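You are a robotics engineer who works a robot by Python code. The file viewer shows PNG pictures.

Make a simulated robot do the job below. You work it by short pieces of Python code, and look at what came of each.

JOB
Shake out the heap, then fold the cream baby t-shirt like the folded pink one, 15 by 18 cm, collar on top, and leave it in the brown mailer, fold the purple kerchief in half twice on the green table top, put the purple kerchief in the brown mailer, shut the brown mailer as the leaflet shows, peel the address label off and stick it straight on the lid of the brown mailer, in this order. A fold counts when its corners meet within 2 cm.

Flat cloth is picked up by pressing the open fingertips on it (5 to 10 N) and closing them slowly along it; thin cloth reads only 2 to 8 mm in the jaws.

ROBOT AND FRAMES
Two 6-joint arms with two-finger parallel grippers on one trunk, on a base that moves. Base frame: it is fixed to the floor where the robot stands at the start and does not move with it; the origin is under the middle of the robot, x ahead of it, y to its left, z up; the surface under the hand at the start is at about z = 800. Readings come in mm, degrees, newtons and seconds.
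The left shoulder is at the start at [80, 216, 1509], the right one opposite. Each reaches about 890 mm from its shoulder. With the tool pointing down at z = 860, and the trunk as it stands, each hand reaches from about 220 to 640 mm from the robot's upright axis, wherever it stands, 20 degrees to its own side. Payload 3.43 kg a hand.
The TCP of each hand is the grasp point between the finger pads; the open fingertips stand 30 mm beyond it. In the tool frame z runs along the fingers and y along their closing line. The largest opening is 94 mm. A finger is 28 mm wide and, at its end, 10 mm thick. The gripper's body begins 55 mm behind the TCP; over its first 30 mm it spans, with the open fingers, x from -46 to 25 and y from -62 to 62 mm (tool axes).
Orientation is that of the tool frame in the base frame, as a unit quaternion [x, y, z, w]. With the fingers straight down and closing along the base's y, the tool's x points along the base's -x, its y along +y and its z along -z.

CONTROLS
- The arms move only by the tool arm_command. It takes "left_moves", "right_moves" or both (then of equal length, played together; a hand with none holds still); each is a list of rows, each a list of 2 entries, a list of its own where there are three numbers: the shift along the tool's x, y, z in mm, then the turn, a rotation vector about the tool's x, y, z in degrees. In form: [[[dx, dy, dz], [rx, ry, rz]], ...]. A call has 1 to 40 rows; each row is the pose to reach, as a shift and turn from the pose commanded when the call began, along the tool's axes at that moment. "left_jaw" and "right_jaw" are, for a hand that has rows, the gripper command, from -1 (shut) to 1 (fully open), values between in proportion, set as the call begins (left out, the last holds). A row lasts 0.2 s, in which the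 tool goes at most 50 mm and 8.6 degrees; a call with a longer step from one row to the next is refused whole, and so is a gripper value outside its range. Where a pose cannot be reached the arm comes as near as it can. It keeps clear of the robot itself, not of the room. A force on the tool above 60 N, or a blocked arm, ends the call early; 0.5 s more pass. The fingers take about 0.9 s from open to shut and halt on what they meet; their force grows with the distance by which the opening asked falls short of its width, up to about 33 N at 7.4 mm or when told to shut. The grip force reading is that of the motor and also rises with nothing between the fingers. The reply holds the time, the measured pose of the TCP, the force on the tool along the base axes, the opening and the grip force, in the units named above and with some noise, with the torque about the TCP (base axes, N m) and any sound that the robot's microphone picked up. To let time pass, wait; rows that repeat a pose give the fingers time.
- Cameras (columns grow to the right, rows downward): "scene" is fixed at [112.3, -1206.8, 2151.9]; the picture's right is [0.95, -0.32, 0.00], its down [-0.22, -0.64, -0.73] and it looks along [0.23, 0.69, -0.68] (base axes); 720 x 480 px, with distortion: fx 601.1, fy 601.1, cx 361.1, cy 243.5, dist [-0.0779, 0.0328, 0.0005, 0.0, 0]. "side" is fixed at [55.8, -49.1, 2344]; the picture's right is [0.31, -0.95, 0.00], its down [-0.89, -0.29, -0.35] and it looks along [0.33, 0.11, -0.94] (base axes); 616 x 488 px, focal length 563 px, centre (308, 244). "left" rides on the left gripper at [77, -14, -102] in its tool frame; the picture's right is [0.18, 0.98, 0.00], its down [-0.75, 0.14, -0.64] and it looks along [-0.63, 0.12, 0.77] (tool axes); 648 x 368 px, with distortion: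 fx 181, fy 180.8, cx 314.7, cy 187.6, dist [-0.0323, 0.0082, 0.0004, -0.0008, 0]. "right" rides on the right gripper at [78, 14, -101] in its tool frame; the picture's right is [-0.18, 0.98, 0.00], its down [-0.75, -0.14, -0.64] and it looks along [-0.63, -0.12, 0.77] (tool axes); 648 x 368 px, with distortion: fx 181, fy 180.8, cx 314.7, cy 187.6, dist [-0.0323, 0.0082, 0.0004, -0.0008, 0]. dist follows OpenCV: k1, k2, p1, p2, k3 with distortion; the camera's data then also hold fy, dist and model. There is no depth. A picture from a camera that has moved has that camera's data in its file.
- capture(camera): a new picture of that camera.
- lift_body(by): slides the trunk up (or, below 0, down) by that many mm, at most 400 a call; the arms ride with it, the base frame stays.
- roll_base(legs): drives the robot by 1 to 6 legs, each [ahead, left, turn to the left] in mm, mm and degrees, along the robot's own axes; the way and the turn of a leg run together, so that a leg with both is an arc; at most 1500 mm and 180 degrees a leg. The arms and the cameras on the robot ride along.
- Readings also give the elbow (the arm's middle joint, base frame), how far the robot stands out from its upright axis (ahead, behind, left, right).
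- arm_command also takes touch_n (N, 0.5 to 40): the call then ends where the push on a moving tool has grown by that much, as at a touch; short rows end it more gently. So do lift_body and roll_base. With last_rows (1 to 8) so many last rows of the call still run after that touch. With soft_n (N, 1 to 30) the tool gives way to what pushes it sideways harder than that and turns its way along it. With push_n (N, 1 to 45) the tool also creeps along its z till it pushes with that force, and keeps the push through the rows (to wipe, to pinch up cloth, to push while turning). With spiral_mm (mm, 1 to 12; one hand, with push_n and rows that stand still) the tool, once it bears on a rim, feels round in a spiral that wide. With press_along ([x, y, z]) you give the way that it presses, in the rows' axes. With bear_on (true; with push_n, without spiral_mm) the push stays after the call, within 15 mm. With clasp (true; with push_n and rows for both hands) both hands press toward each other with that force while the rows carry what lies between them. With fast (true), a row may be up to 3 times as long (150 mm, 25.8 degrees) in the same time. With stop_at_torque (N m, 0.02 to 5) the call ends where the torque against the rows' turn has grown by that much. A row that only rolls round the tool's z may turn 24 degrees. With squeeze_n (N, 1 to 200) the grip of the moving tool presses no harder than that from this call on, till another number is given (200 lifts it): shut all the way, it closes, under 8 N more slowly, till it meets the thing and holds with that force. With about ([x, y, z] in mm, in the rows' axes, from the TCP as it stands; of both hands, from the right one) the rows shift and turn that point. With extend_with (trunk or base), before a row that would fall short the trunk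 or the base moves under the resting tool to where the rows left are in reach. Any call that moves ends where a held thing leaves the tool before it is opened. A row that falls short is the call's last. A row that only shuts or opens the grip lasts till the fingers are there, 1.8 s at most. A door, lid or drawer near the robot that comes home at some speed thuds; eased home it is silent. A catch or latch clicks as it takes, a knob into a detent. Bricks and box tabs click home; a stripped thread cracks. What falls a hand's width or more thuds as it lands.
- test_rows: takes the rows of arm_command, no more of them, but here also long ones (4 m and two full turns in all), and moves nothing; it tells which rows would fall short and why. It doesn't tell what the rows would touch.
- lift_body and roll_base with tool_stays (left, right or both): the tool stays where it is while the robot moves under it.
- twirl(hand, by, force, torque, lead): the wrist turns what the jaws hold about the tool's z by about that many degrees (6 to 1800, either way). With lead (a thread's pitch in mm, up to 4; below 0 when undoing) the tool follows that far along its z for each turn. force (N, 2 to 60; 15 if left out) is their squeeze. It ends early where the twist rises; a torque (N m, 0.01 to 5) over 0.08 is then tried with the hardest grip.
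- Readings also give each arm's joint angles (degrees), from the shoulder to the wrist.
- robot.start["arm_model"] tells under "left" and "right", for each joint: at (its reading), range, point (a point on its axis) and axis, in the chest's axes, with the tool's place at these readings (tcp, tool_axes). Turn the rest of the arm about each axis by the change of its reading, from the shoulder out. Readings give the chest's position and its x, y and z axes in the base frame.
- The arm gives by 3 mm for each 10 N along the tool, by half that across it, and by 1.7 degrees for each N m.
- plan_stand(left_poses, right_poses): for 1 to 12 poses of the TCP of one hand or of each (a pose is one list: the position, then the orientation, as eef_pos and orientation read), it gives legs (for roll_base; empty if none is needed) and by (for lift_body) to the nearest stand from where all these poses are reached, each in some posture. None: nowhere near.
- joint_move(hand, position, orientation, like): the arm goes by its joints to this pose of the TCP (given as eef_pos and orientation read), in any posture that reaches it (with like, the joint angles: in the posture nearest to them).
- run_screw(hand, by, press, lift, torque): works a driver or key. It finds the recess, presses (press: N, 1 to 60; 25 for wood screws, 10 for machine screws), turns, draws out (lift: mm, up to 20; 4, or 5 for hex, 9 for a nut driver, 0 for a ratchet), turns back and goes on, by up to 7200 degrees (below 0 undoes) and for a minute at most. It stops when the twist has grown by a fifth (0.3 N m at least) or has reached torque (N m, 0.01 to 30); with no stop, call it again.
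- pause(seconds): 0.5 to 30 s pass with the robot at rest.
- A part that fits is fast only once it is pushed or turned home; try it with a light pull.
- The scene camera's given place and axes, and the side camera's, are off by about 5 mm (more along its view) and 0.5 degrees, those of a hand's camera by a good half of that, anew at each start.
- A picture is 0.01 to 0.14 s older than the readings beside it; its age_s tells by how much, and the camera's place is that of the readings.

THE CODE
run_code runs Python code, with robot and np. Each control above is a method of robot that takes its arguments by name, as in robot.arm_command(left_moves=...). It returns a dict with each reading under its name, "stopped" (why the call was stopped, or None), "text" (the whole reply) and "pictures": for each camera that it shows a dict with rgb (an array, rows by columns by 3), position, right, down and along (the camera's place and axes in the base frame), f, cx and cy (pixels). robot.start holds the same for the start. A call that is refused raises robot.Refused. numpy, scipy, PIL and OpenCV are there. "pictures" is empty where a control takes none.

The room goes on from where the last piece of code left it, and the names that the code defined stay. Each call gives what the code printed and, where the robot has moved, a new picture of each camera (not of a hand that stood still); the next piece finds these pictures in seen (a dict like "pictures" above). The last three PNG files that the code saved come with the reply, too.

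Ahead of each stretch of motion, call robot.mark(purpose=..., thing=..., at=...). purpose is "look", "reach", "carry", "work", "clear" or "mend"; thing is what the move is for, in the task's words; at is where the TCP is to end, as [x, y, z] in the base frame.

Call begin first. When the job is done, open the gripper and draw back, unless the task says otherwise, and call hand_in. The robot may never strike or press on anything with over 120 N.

Request:
begin()

```text
The code runs in /workdir/runs/start0.
time: 0.0
left_eef_pos: [458.8, 398.7, 1054.0]
left_orientation: [0.0, 1.0, 0.0, 0.001]
left_force: [0.0, 0.0, 0.0]
left_torque: [0.0, 0.0, 0.0]
left_gripper_width: 94.1
left_grip_force: 0.0
left_joint angles: [25.8, 12.6, 0.0, 101.5, 0.1, -114.1, -25.8]
left_elbow: [184.0, 266.0, 1163.0]
right_eef_pos: [534.8, -16.0, 1073.4]
right_orientation: [0.0, 1.0, -0.001, 0.0]
right_force: [0.0, 0.0, 0.0]
right_torque: [0.0, 0.0, 0.0]
right_gripper_width: 94.1
right_grip_force: 0.0
right_joint angles: [-23.7, 25.1, 0.0, 86.5, -0.1, -111.6, 23.7]
right_elbow: [252.0, -140.0, 1196.0]
trunk travel left (down, up): [-840.0, 0.0]
robot x, y, heading: [1.2, 4.2, 0.3]
stands out: [580.0, 330.0, 460.0, 310.0]
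chest position: [0.4, 0.1, 1508.4]
chest axes: [[1.0, 0.0, -0.0002], [0.0, 1.0, -0.0001], [0.0002, 0.0001, 1.0]]
at 0 s; pictures: scene, right, left, side
```

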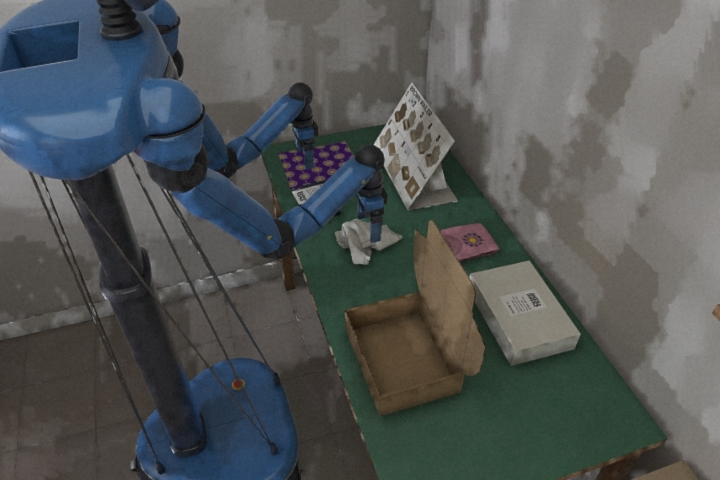

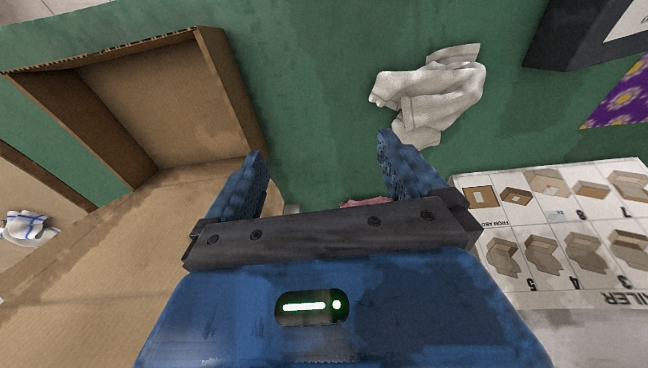

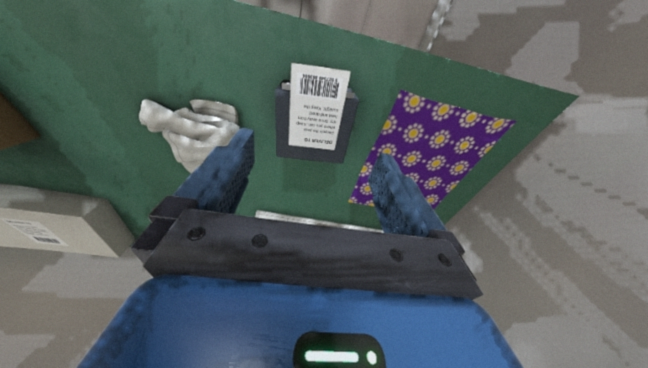

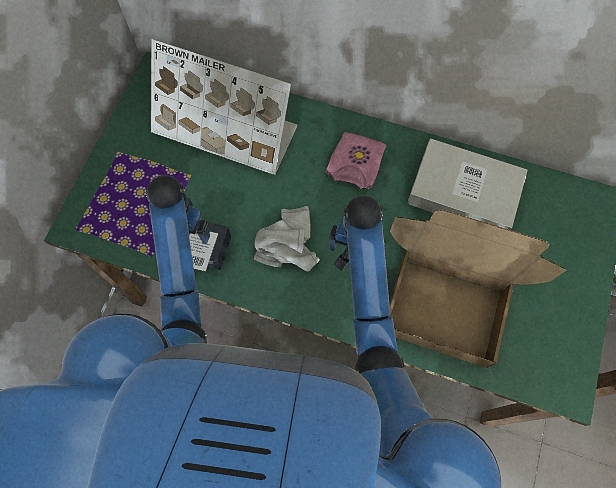

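```python
import numpy as np, cv2, os, json
from PIL import Image
from scipy.spatial.transform import Rotation as R
print(robot.start.keys())
P=robot.start['pictures']
for k,v in P.items():
    print(k,{a:(b if a!='rgb' else b.shape) for a,b in v.items()})
print(robot.start['arm_model'])
def crop(p,box,s,name):
    im=Image.fromarray(p['rgb']).crop(box)
    im=im.resize((int(im.width*s),int(im.height*s)),Image.BICUBIC); im.save(name)
crop(P['side'],(140,30,310,190),6,'a.png')
crop(P['scene'],(260,70,600,430),3,'b.png')
crop(P['side'],(230,110,590,380),3.5,'c.png')
print(os.getcwd(), os.listdir('.'))
```

```text
dict_keys(['stopped', 'text', 'time', 'left_eef_pos', 'left_orientation', 'left_force', 'left_torque', 'left_gripper_width', 'left_grip_force', 'left_joint angles', 'left_elbow', 'right_eef_pos', 'right_orientation', 'right_force', 'right_torque', 'right_gripper_width', 'right_grip_force', 'right_joint angles', 'right_elbow', 'trunk travel left (down, up)', 'robot x, y, heading', 'stands out', 'chest position', 'chest axes', 'pictures', 'arm_model'])
scene {'position': array([  112.3, -1206.8,  2151.9]), 'right': array([ 0.9475, -0.3197,  0.    ]), 'down': array([-0.2174, -0.6444, -0.7331]), 'along': array([ 0.2344,  0.6946, -0.6801]), 'f': 601.1, 'cx': 361.1, 'cy': 243.5, 'fy': 601.1, 'dist': array([-0.0779,  0.0328,  0.0005,  0.    ,  0.    ]), 'model': 'radial', 'age_s': 0.041, 'rgb': (480, 720, 3)}
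right {'position': array([ 457.5,   -1.3, 1175. ]), 'right': array([ 0.1845,  0.9828, -0.0015]), 'down': array([ 0.753 , -0.1404,  0.6428]), 'along': array([ 0.6316, -0.1197, -0.766 ]), 'f': 181.0, 'cx': 314.7, 'cy': 187.6, 'fy': 180.8, 'dist': array([-0.0323,  0.0082,  0.0004, -0.0008,  0.    ]), 'model': 'radial', 'age_s': 0.018, 'rgb': (368, 648, 3)}
left {'position': array([ 381.7,  383.7, 1155.9]), 'right': array([-0.1831,  0.9831, -0.0021]), 'down': array([0.7527, 0.1415, 0.6431]), 'along': array([ 0.6325,  0.1162, -0.7658]), 'f': 181.0, 'cx': 314.7, 'cy': 187.6, 'fy': 180.8, 'dist': array([-0.0323,  0.0082,  0.0004, -0.0008,  0.    ]), 'model': 'radial', 'age_s': 0.025, 'rgb': (368, 648, 3)}
side {'position': array([  55.8,  -49.1, 2344. ]), 'right': array([ 0.3104, -0.9506,  0.    ]), 'down': array([-0.8897, -0.2905, -0.3522]), 'along': array([ 0.3348,  0.1093, -0.9359]), 'f': 563.3, 'cx': 308.0, 'cy': 244.0, 'age_s': 0.037, 'rgb': (488, 616, 3)}
{'left': {'at': [25.84, 12.63, 0.0, 101.54, 0.09, -114.11, -25.81], 'range': [[-107.0, 107.0], [-66.0, 124.0], [0.0, 0.0], [2.0, 147.0], [-164.0, 164.0], [-115.0, 115.0], [-172.0, 172.0]], 'point': [[79.6, 215.5, 102.1], [79.6, 215.5, 0.2], [101.1, 225.9, -105.8], [183.6, 265.8, -345.3], [280.6, 312.8, -337.4], [457.9, 398.7, -248.9], [458.1, 398.6, -318.9]], 'axis': [[-0.0002, -0.0001, 1.0], [0.4358, -0.9001, 0.0], [0.0, 0.0, 0.0], [0.4358, -0.9001, 0.0], [-0.821, -0.3975, -0.4098], [0.4352, -0.9003, 0.0014], [-0.0018, 0.0007, 1.0]], 'slides': [False, False, False, False, False, False, False], 'tcp': [458.3, 398.5, -453.9], 'tool_axes': [[-1.0, 0.0001, -0.0018], [0.0001, 1.0, -0.0007], [0.0018, -0.0007, -1.0]]}, 'right': {'at': [-23.73, 25.14, 0.0, 86.46, -0.06, -111.6, 23.67], 'range': [[-107.0, 107.0], [-66.0, 124.0],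 [0.0, 0.0], [2.0, 147.0], [-164.0, 164.0], [-115.0, 115.0], [-172.0, 172.0]], 'point': [[79.6, -215.8, 102.1], [79.6, -215.8, 0.2], [122.0, -197.2, -98.2], [251.4, -140.3, -312.1], [350.3, -96.8, -309.1], [534.1, -16.0, -229.5], [534.2, -16.1, -299.5]], 'axis': [[0.0002, 0.0001, -1.0], [0.4024, -0.9155, 0.0], [0.0, 0.0, 0.0], [0.4024, -0.9155, 0.0], [0.8511, 0.3741, 0.3685], [0.402, -0.9156, 0.001], [0.0007, -0.0007, -1.0]], 'slides': [False, False, False, False, False, False, False], 'tcp': [534.3, -16.2, -434.5], 'tool_axes': [[-1.0, -0.0005, -0.0007], [-0.0005, 1.0, -0.0007], [0.0007, -0.0007, -1.0]]}}
/workdir/runs/start0 ['now.json', '.link', '.new', 'a.png', '.mark', 'c.png', '.shown', 'printed.txt', 'pics', 'b.png']
at 0 s; pictures: a.png, b.png, c.png
```

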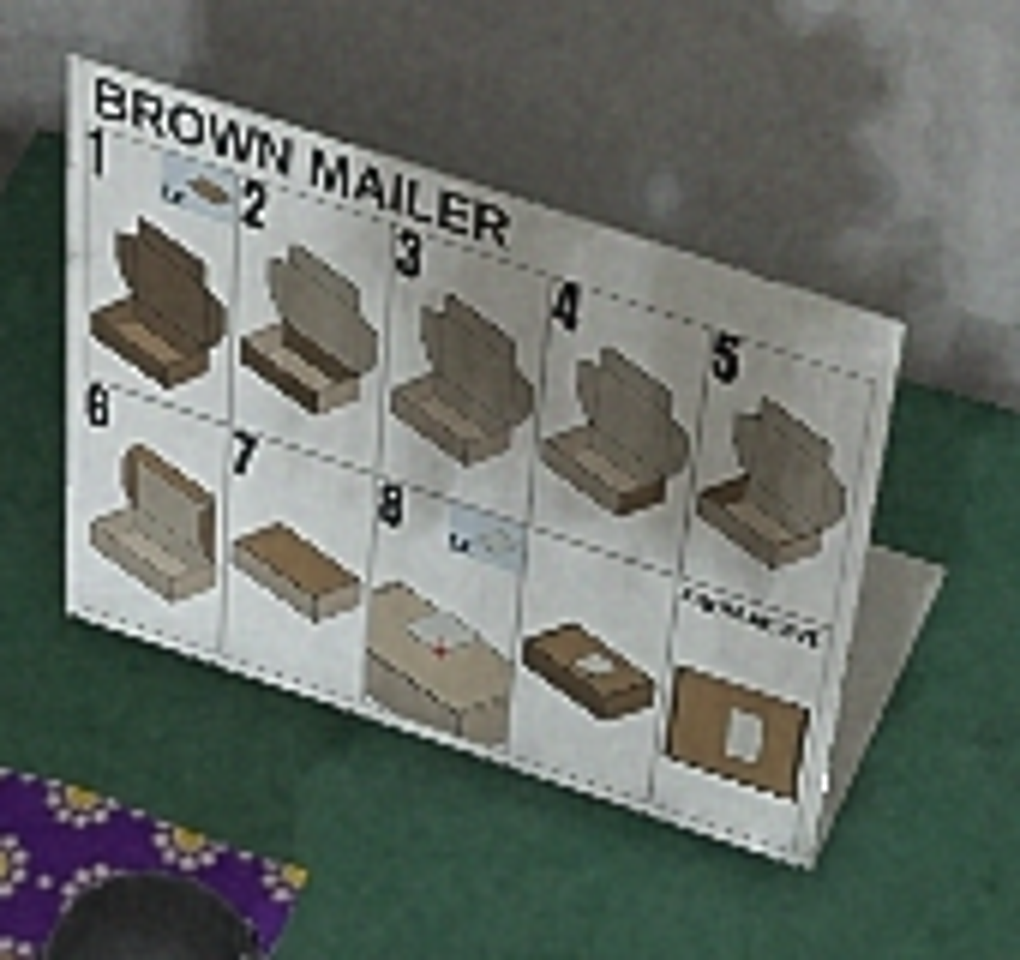

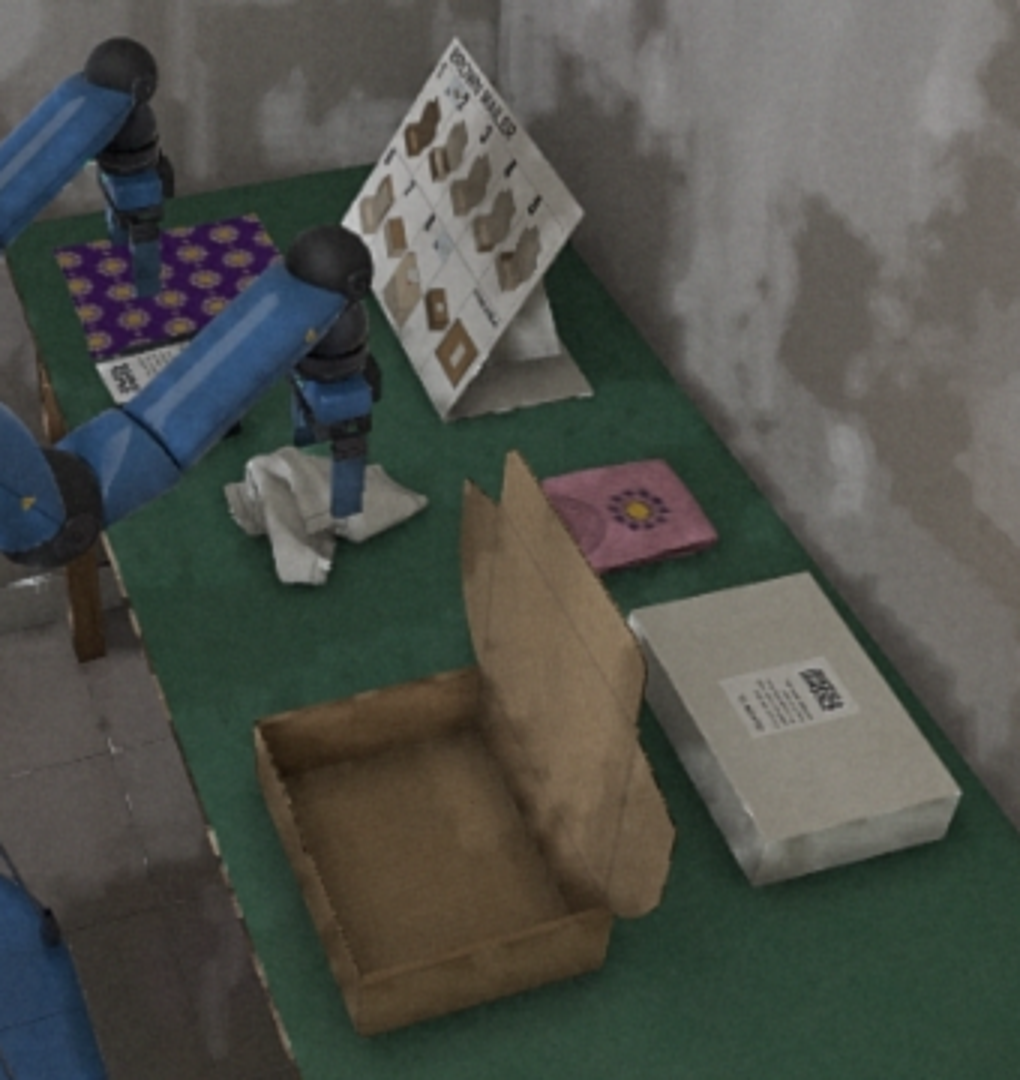

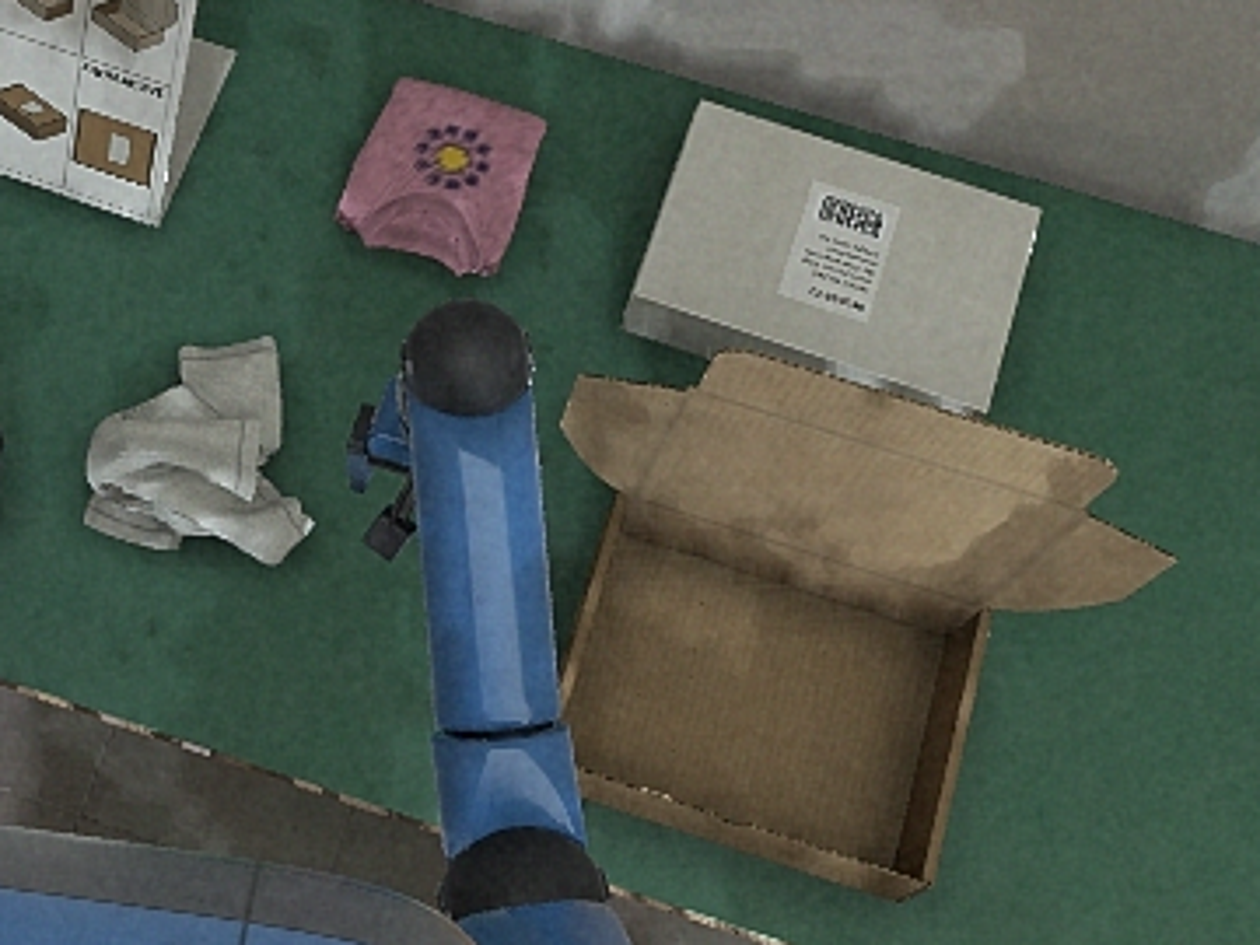

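```python
def Kd(p):
    K=np.array([[p['f'],0,p['cx']],[0,p.get('fy',p['f']),p['cy']],[0,0,1.]])
    return K,np.array(p.get('dist',np.zeros(5)),float)
def Rc(p):
    M=np.array([p['right'],p['down'],p['along']],float)
    u,s,vt=np.linalg.svd(M); return u@vt
def proj(p,X):
    X=np.asarray(X,float); sh=X.shape[:-1]
    c=(X.reshape(-1,3)-p['position'])@Rc(p).T
    K,d=Kd(p); z=np.where(c[:,2]>1e-3,c[:,2],np.nan)
    x=c[:,0]/z;y=c[:,1]/z;r2=x*x+y*y
    r2=np.where(r2>6,np.nan,r2)
    k=1+d[0]*r2+d[1]*r2**2+d[4]*r2**3
    xd=x*k+2*d[2]*x*y+d[3]*(r2+2*x*x); yd=y*k+d[2]*(r2+2*y*y)+2*d[3]*x*y
    return np.stack([K[0,0]*xd+K[0,2],K[1,1]*yd+K[1,2]],-1).reshape(sh+(2,))
def ray(p,uv):
    K,d=Kd(p)
    n=cv2.undistortPointsIter(np.array([[uv]],float),K,d,None,None,(cv2.TERM_CRITERIA_COUNT|cv2.TERM_CRITERIA_EPS,100,1e-9))[0,0]
    v=Rc(p).T@np.array([n[0],n[1],1]); return v/np.linalg.norm(v)
def onz(p,uv,z=800):
    v=ray(p,uv); return p['position']+v*(z-p['position'][2])/v[2]
def tri(*obs):
    A=np.zeros((3,3));b=np.zeros(3)
    for p,uv in obs:
        v=ray(p,uv);M=np.eye(3)-np.outer(v,v);A+=M;b+=M@p['position']
    X=np.linalg.solve(A,b)
    return X.round(1),[round(float(np.linalg.norm(proj(p,X)-uv)),1) for p,uv in obs]
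def ortho(p,x0,x1,y0,y1,z=800,s=1.,grid=50,name=None,marks=()):
    # picture: up = +x, left = +y
    xs=np.arange(x1,x0,-1/s); ys=np.arange(y1,y0,-1/s)
    X,Y=np.meshgrid(xs,ys,indexing='ij')
    uv=np.nan_to_num(proj(p,np.stack([X,Y,np.full_like(X,z)],-1)),nan=-10).astype(np.float32)
    im=cv2.remap(np.ascontiguousarray(p['rgb']),uv[...,0],uv[...,1],cv2.INTER_CUBIC)
    im=np.clip(im,0,255).astype(np.uint8)
    if grid:
        o=im.copy()
        for x in range(int(np.ceil(x0/grid))*grid,int(x1)+1,grid):
            r=int(round((x1-x)*s)); cv2.line(o,(0,r),(im.shape[1],r),(255,255,0),1)
        for y in range(int(np.ceil(y0/grid))*grid,int(y1)+1,grid):
            c=int(round((y1-y)*s)); cv2.line(o,(c,0),(c,im.shape[0]),(255,255,0),1)
        im=cv2.addWeighted(o,.25,im,.75,0)
        for x in range(int(np.ceil(x0/grid))*grid,int(x1)+1,grid):
            cv2.putText(im,str(x),(2,int((x1-x)*s)-2),0,.4,(255,255,0),1)
        for y in range(int(np.ceil(y0/grid))*grid,int(y1)+1,grid):
            cv2.putText(im,str(y),(int((y1-y)*s)+2,12),0,.4,(255,255,0),1)
    for m in marks:
        cv2.drawMarker(im,(int((y1-m[1])*s),int((x1-m[0])*s)),(255,0,0),cv2.MARKER_CROSS,12,1)
    if name: Image.fromarray(im).save(name)
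    return im
def avg(cam,n=6):
    ps=[robot.capture(camera=cam)['pictures'][cam] for i in range(n)]
    p=dict(ps[-1]); p['rgb']=np.mean([q['rgb'] for q in ps],0).round().astype(np.uint8); return p
S0={c:avg(c,6) for c in ['side','scene','right','left']}
ortho(S0['side'],250,1100,-750,850,s=0.9,name='a.png',grid=100)
im=Image.fromarray(S0['right']['rgb']).crop((440,140,648,330)).rotate(180); im.resize((im.width*6,im.height*6),Image.BICUBIC).save('b.png')
crop(S0['side'],(145,35,300,180),8,'c.png')
```

```text
at 0 s; pictures: a.png, b.png, c.png
```

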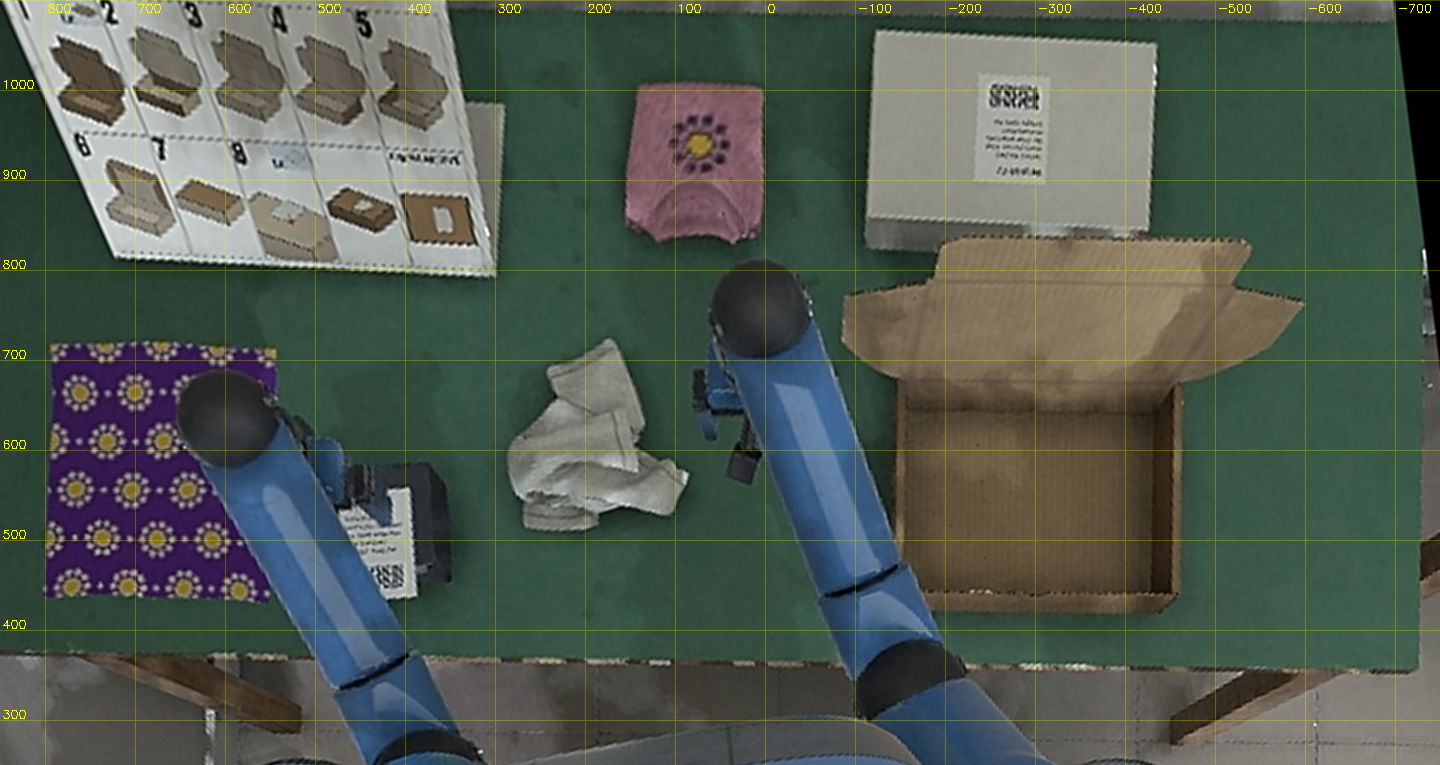

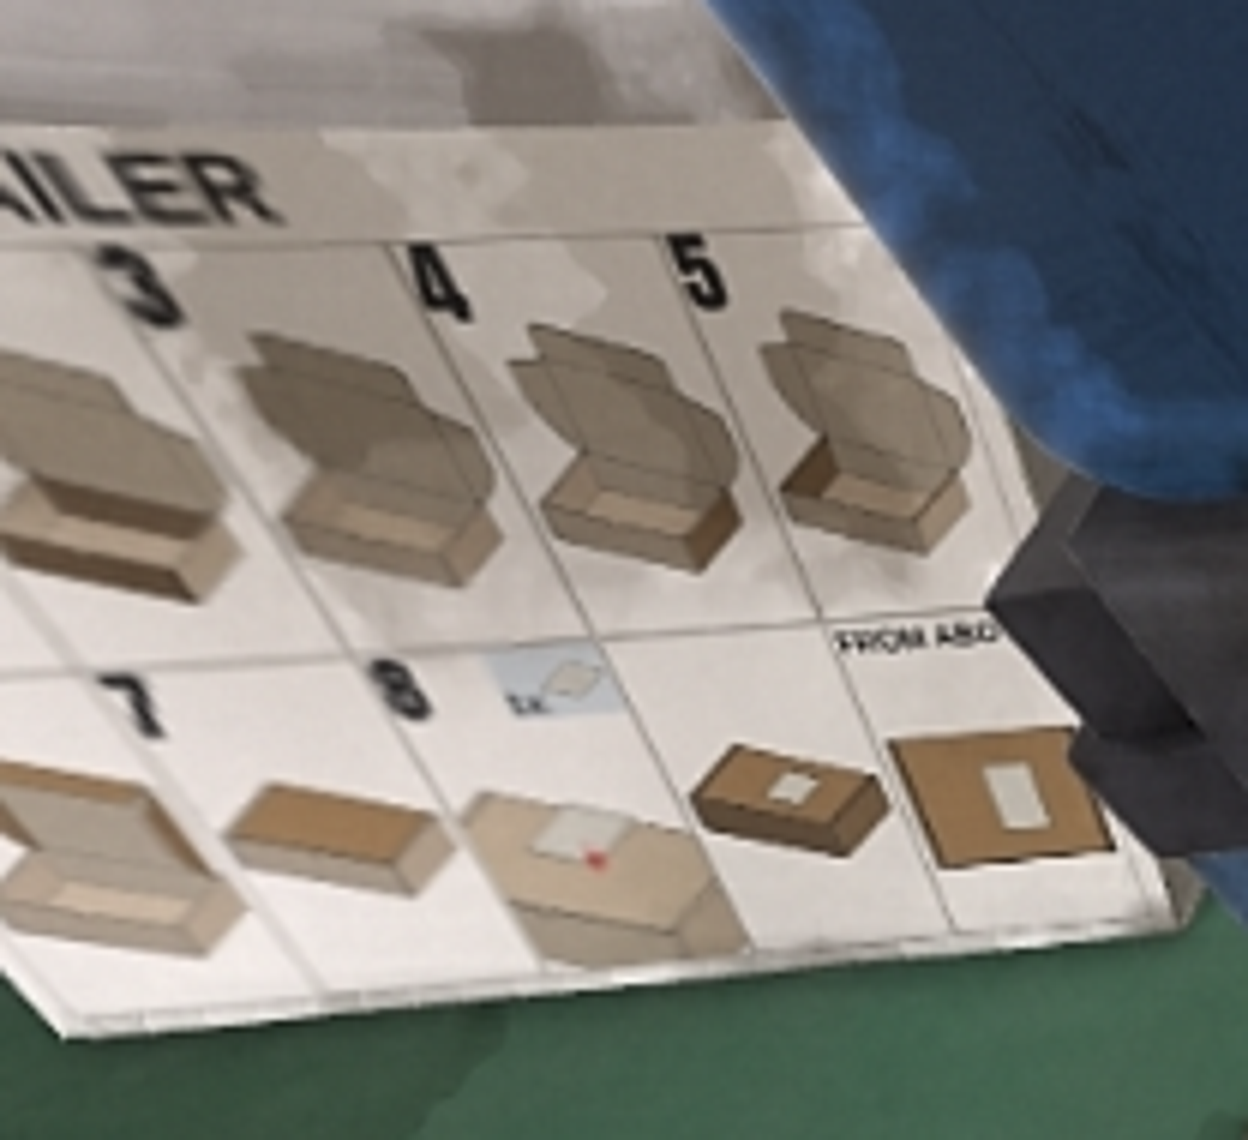

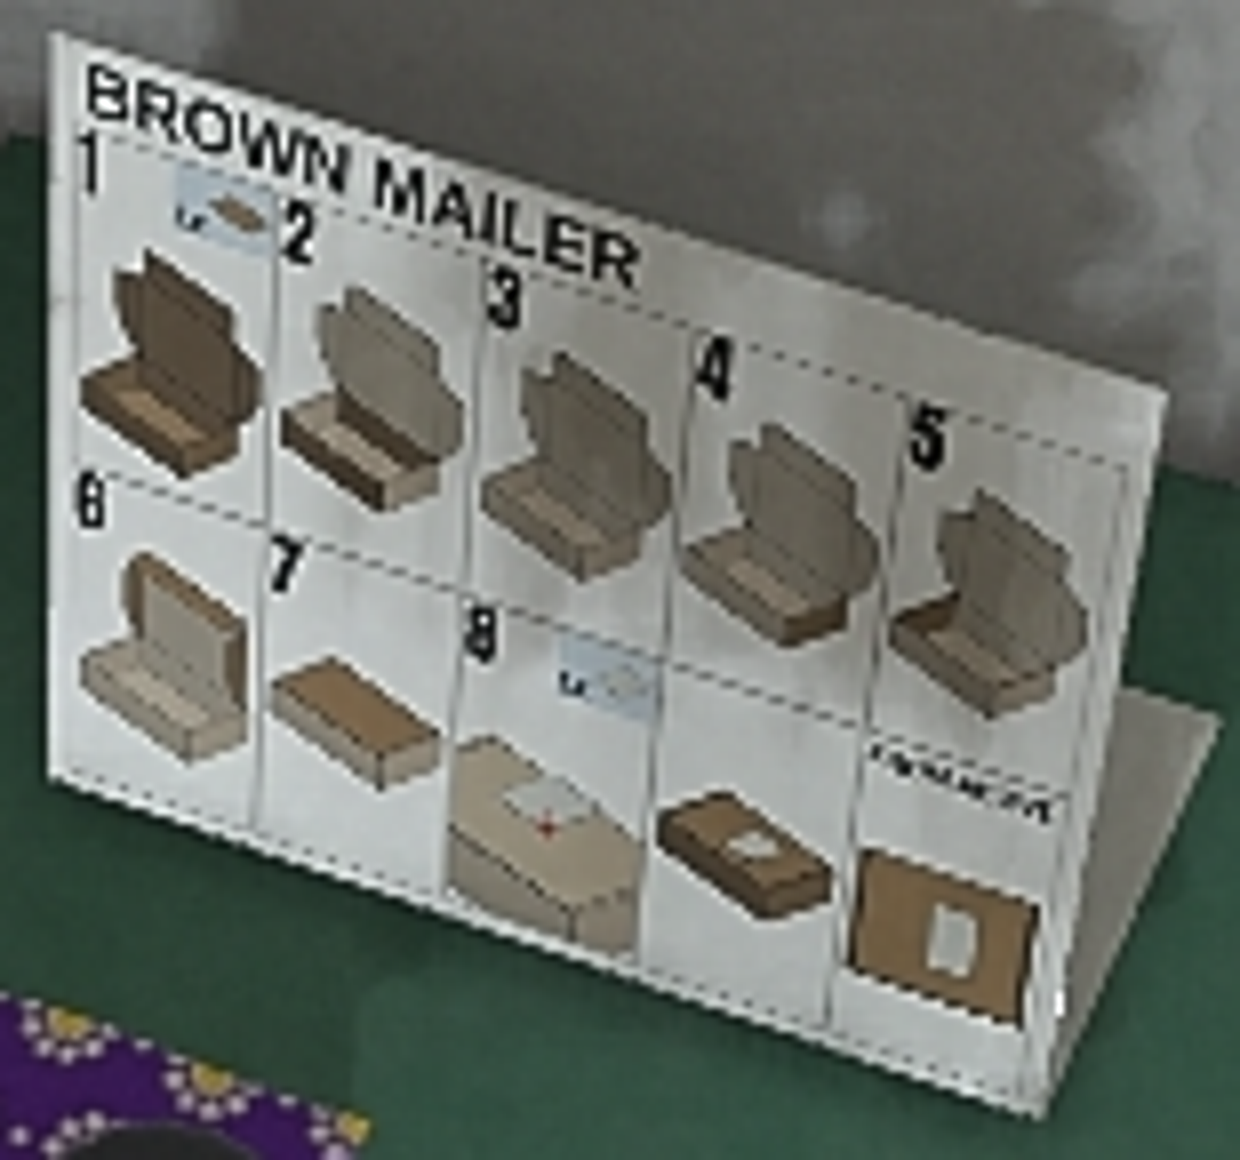

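```python
def enh(im,lo=None,hi=None):
    f=im.astype(float); lo=np.percentile(f,2) if lo is None else lo; hi=np.percentile(f,99.7) if hi is None else hi
    return np.clip((f-lo)/(hi-lo)*255,0,255).astype(np.uint8)
def zoom(p,box,s,name=None,e=False,step=10):
    im=np.array(Image.fromarray(p['rgb']).crop(box).resize((int((box[2]-box[0])*s),int((box[3]-box[1])*s)),Image.BICUBIC))
    if e: im=enh(im)
    if step:
        for u in range(int(np.ceil(box[0]/step))*step,box[2],step):
            c=int((u+.5-box[0])*s); cv2.line(im,(c,0),(c,8),(255,255,0),1); cv2.putText(im,str(u),(c+1,20),0,.38,(255,255,0),1)
        for v in range(int(np.ceil(box[1]/step))*step,box[3],step):
            r=int((v+.5-box[1])*s); cv2.line(im,(0,r),(8,r),(255,255,0),1); cv2.putText(im,str(v),(10,r+4),0,.38,(255,255,0),1)
    if name: Image.fromarray(im).save(name)
    return im
zoom(S0['right'],(360,35,500,160),8,'a.png',True)
a=[ortho(S0[c],480,760,60,320,z=820,s=2.6) for c in ['side','right','left','scene']]
Image.fromarray(np.vstack([np.hstack(a[:2]),np.hstack(a[2:])])).save('b.png')
Image.fromarray(np.hstack([ortho(S0[c],800,1040,-30,190,z=812,s=3) for c in ['side','scene']])).save('c.png')
```

```text
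at 0 s; pictures: a.png, b.png, c.png
```

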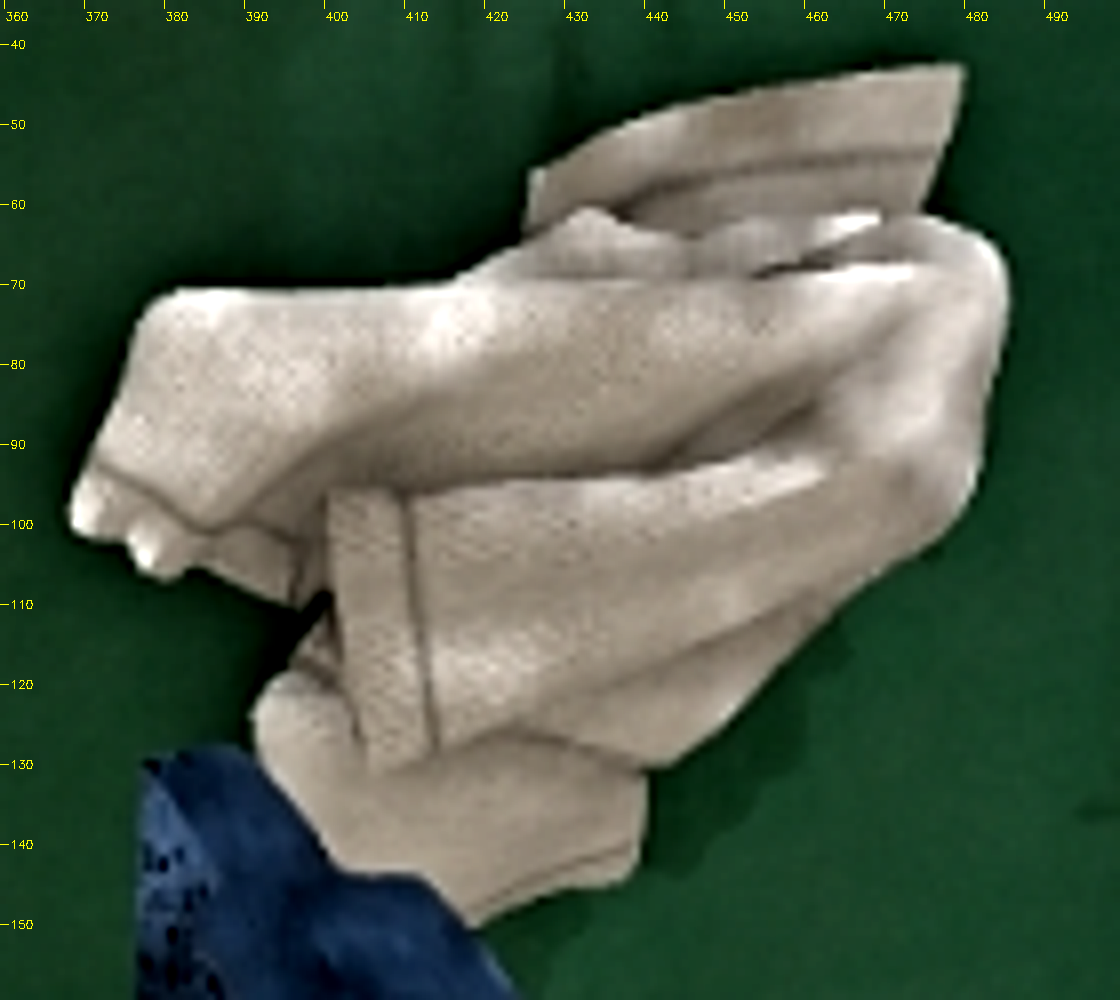

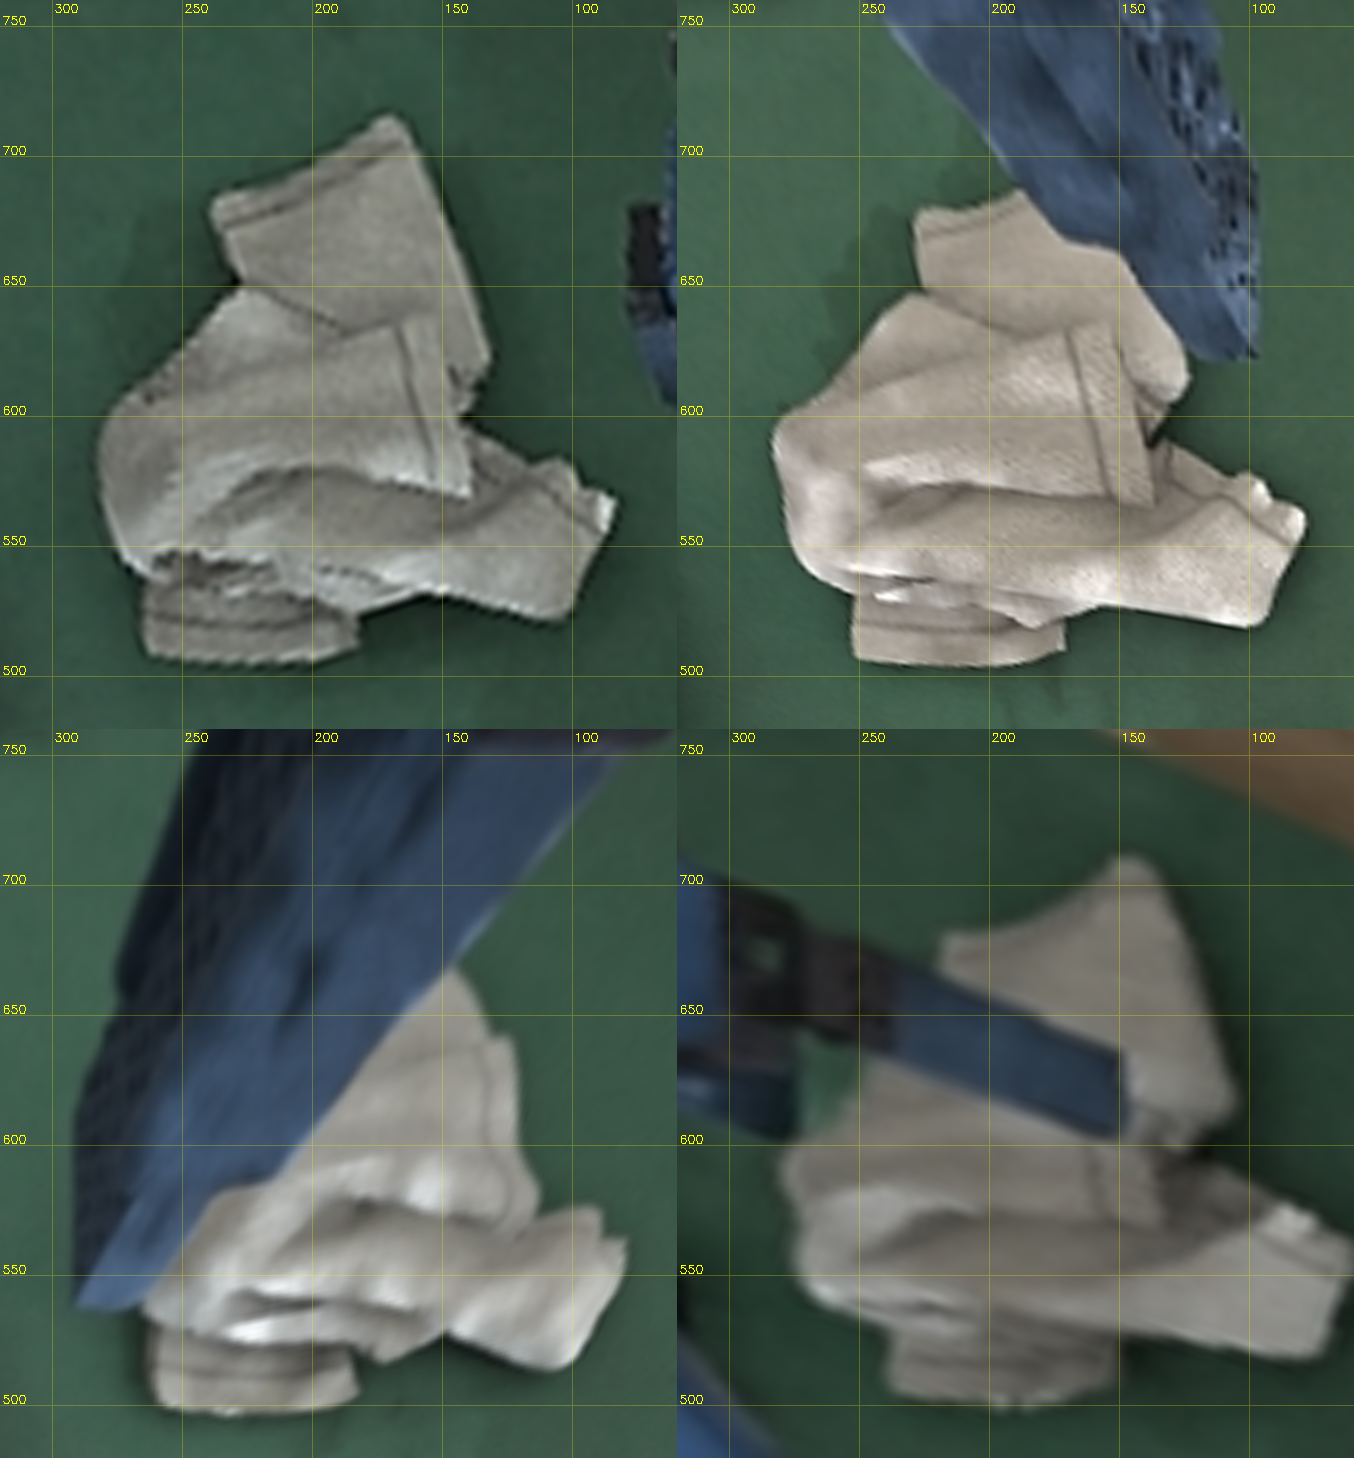

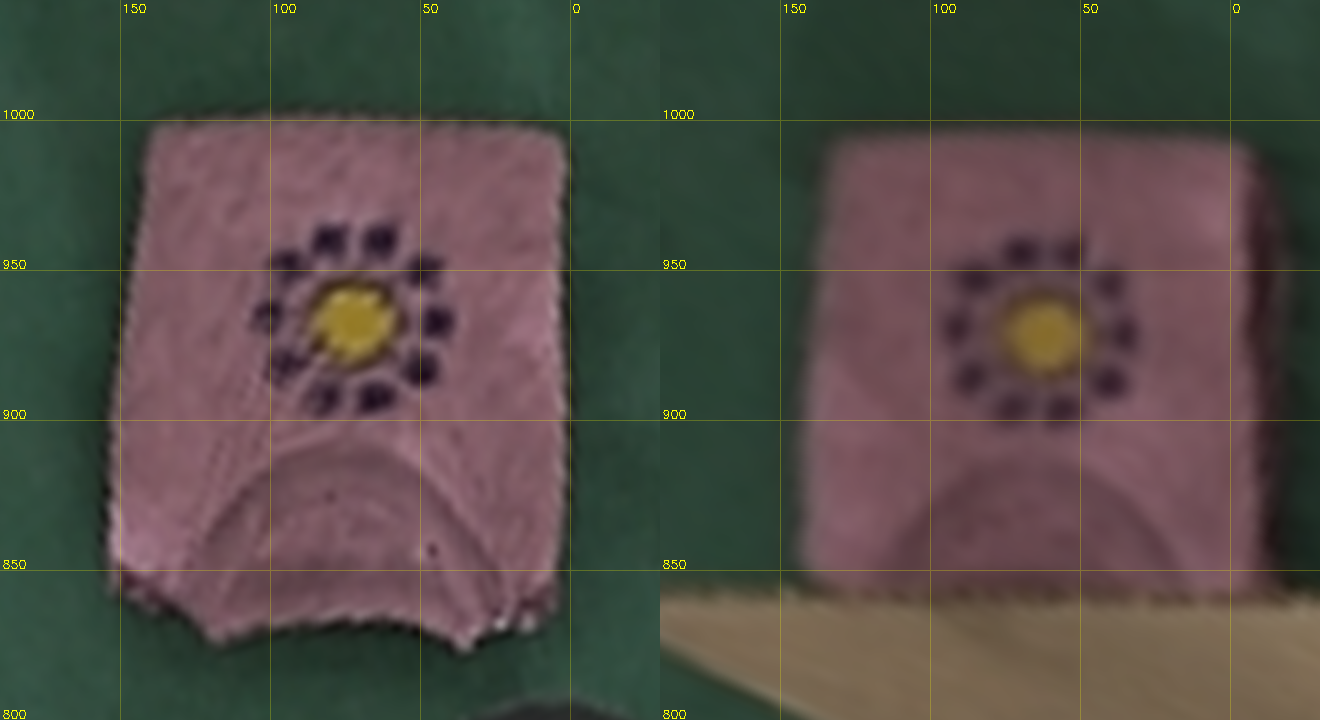

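```python
from scipy.optimize import least_squares
AM=robot.start['arm_model']
def fk(h,q):
    m=AM[h]; T=np.eye(4); pts=[]
    for i in range(7):
        a=np.array(m['axis'][i]); p=np.array(m['point'][i])
        pts.append(T[:3,:3]@p+T[:3,3])
        if np.linalg.norm(a)<.5: continue
        Ri=R.from_rotvec(a/np.linalg.norm(a)*np.radians(q[i]-m['at'][i])).as_matrix()
        Ti=np.eye(4);Ti[:3,:3]=Ri;Ti[:3,3]=p-Ri@p;T=T@Ti
    return T[:3,:3]@np.array(m['tcp'])+T[:3,3], T[:3,:3]@np.array(m['tool_axes']).T, np.array(pts)
IDX=[0,1,3,4,5,6]
def ik(h,pos,rot,chest,q0=None,head=0.):
    Rb=R.from_euler('z',head,degrees=True).as_matrix()
    p=Rb.T@(np.array(pos,float)-chest); Rm=Rb.T@rot.as_matrix()
    m=AM[h]; rg=np.array(m['range'])[IDX]
    q0=np.array(m['at'] if q0 is None else q0,float)
    def f(x):
        q=np.zeros(7);q[IDX]=x; a,b,_=fk(h,q)
        return np.r_[a-p,R.from_matrix(b@Rm.T).as_rotvec()*200]
    s=least_squares(f,np.clip(q0[IDX],rg[:,0]+.01,rg[:,1]-.01),bounds=(rg[:,0],rg[:,1]),max_nfev=60)
    q=np.zeros(7);q[IDX]=s.x
    pts=fk(h,q)[2]@Rb.T+chest
    return q,float(np.linalg.norm(s.fun)),pts
DOWN=R.from_quat([0,1,0,0])
def ori(yaw=0,tilt=0,tdir=0):
    # yaw about vertical; then fingers lean by tilt toward base direction tdir
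    ax=np.array([np.sin(np.radians(tdir)),-np.cos(np.radians(tdir)),0])
    return R.from_rotvec(ax*np.radians(tilt))*R.from_euler('z',yaw,degrees=True)*DOWN
print(ori(0,30,0).as_matrix().round(2))
zoom(S0['scene'],(325,205,410,275),12,'a.png',True,step=5)
zoom(S0['side'],(245,198,328,280),12,'b.png',True,step=5)
zoom(S0['left'],(130,88,250,180),9,'c.png',True,step=5)
for z in (200,300,400): print(z,[onz(S0['scene'],uv,z).round() for uv in [(275,378),(296,440),(190,385),(238,384),(135,440)]])
```

```text
[[-0.87  0.    0.5 ]
 [ 0.    1.    0.  ]
 [-0.5   0.   -0.87]]
200 [array([226., 169., 200.]), array([ 238., -112.,  200.]), array([-93., 240., 200.]), array([ 84., 187., 200.]), array([-312.,   66.,  200.])]
300 [array([220.,  99., 300.]), array([ 231., -168.,  300.]), array([-82., 166., 300.]), array([ 86., 116., 300.]), array([-290.,    1.,  300.])]
400 [array([214.,  28., 400.]), array([ 225., -224.,  400.]), array([-72.,  92., 400.]), array([ 87.,  44., 400.]), array([-268.,  -64.,  400.])]
at 0 s; pictures: a.png, b.png, c.png
```

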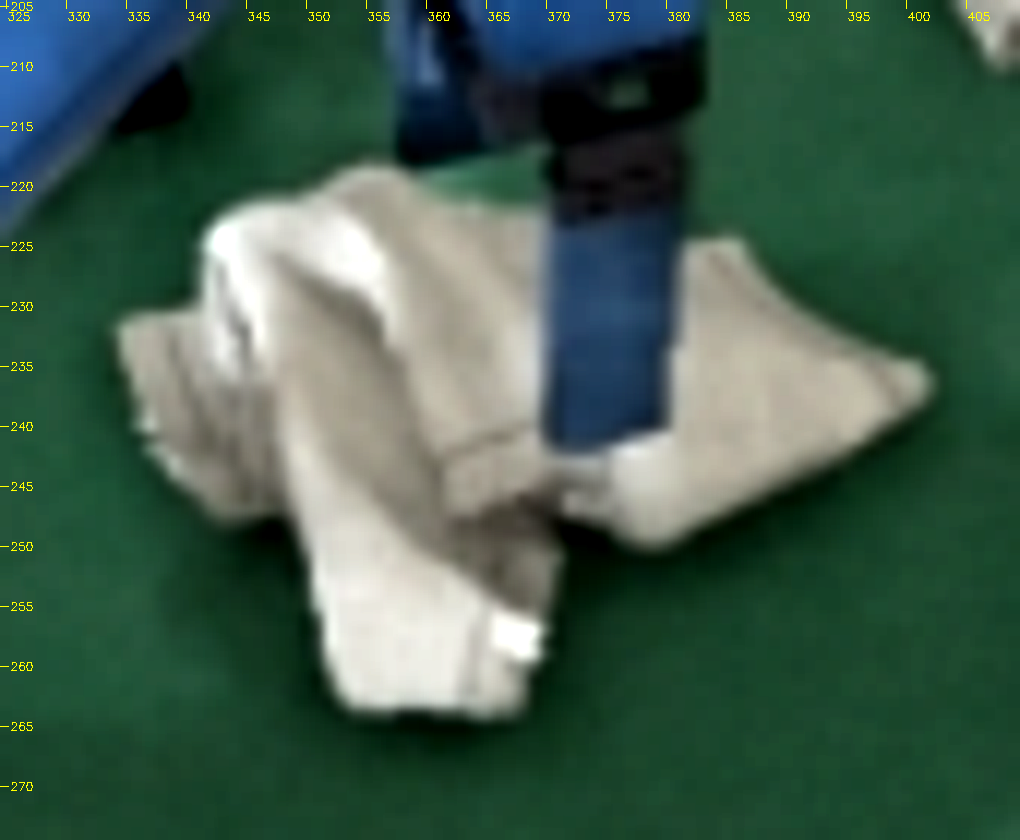

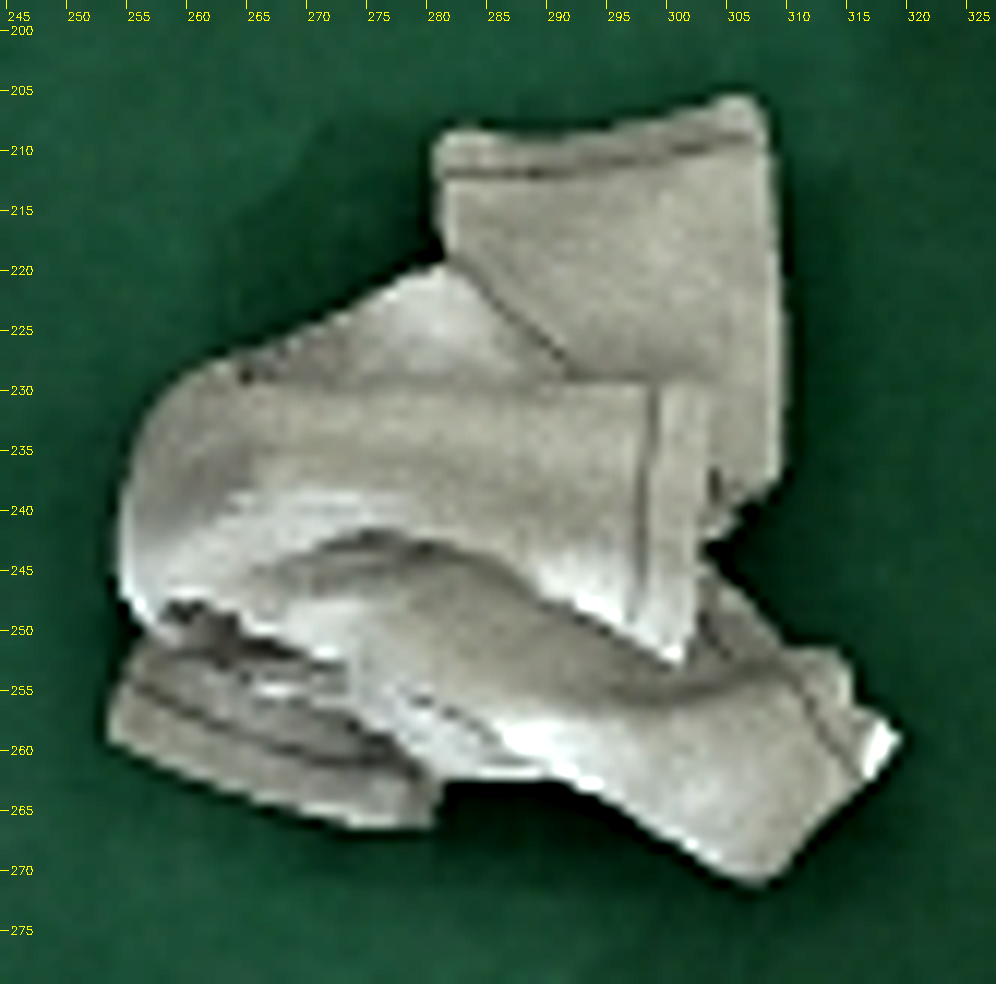

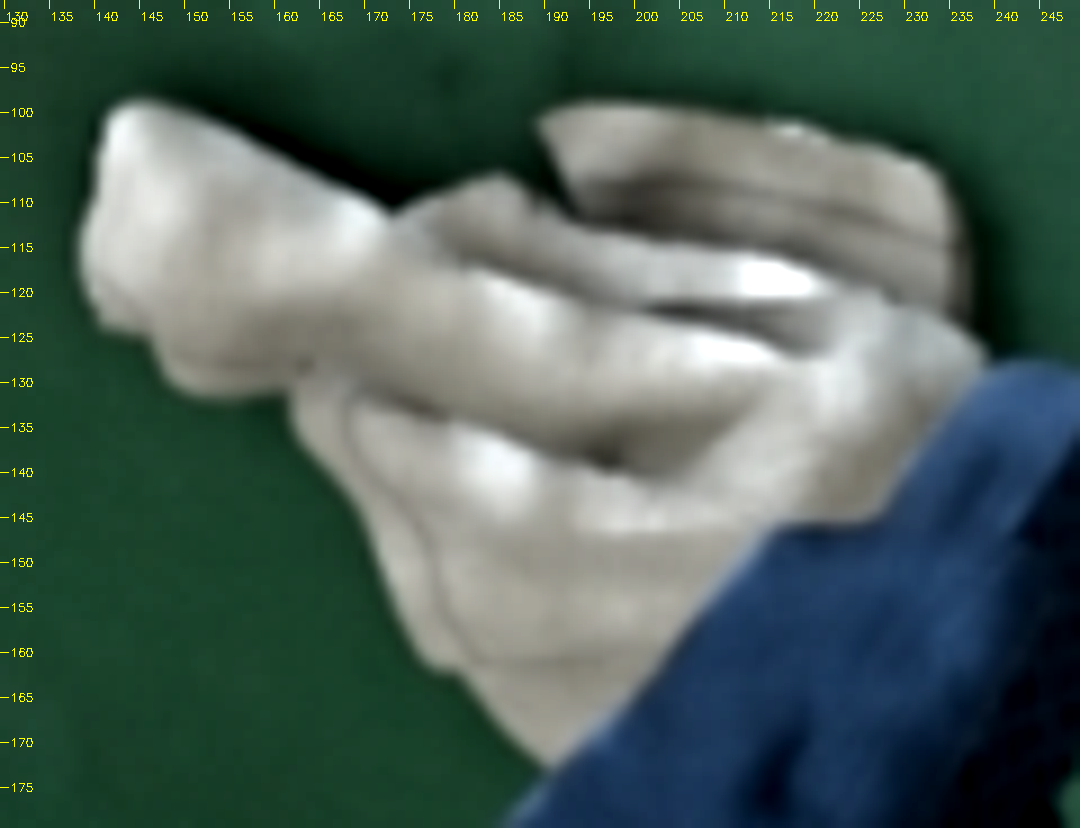

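```python
def T(S,**k): return tri(*[(S[c],np.array(v,float)) for c,v in k.items()])
print('A',T(S0,right=(479.5,43),left=(233.5,106)),T(S0,side=(253.5,259),scene=(334.5,231)))
print('B',T(S0,right=(426,56),left=(189.5,101)),T(S0,side=(280.5,266),scene=(342.5,247.5)))
print('C',T(S0,right=(400.5,95.5),left=(162,131)),T(S0,side=(301,252.5),scene=(362,247)))
print('D',T(S0,right=(406,130.5),left=(177.5,161.5)))
print('E',T(S0,right=(438,144.5),side=(281,208.5)),T(S0,side=(281,208.5),scene=(385.5,224.5)))
print('F',T(S0,side=(306.5,205.5),scene=(402,236)))
print('G',T(S0,right=(368.5,99),left=(141,123.5)),T(S0,side=(319,259),scene=(367.5,263.5)))
zoom(S0['left'],(260,50,530,215),5,'a.png',False,step=10)
zoom(S0['side'],(70,140,240,280),7,'b.png',False,step=10)
zoom(S0['scene'],(255,125,400,225),8,'c.png',False,step=10)
```

```text
A (array([505.6, 255.7, 811.6]), [2.1, 1.8]) (array([515.5, 268.1, 794.3]), [0.3, 0.3])
B (array([510.3, 176.1, 808.7]), [1.2, 1.1]) (array([519.9, 187.2, 788.9]), [0.8, 0.7])
C (array([560.2, 129.8, 838.1]), [0.8, 0.8]) (array([570.5, 140.3, 816.7]), [0.2, 0.2])
D (array([622.3, 143.9, 844.4]), [0.1, 0.1])
E (array([694.2, 244.2, 794.7]), [0.4, 0.3]) (array([692. , 244.5, 794.3]), [0.5, 0.4])
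F (array([726.2, 175.1, 790.9]), [0.6, 0.6])
G (array([561.9,  79.6, 819.2]), [0.8, 0.8]) (array([573.5,  87.1, 791.8]), [1.0, 0.9])
at 0 s; pictures: a.png, b.png, c.png
```

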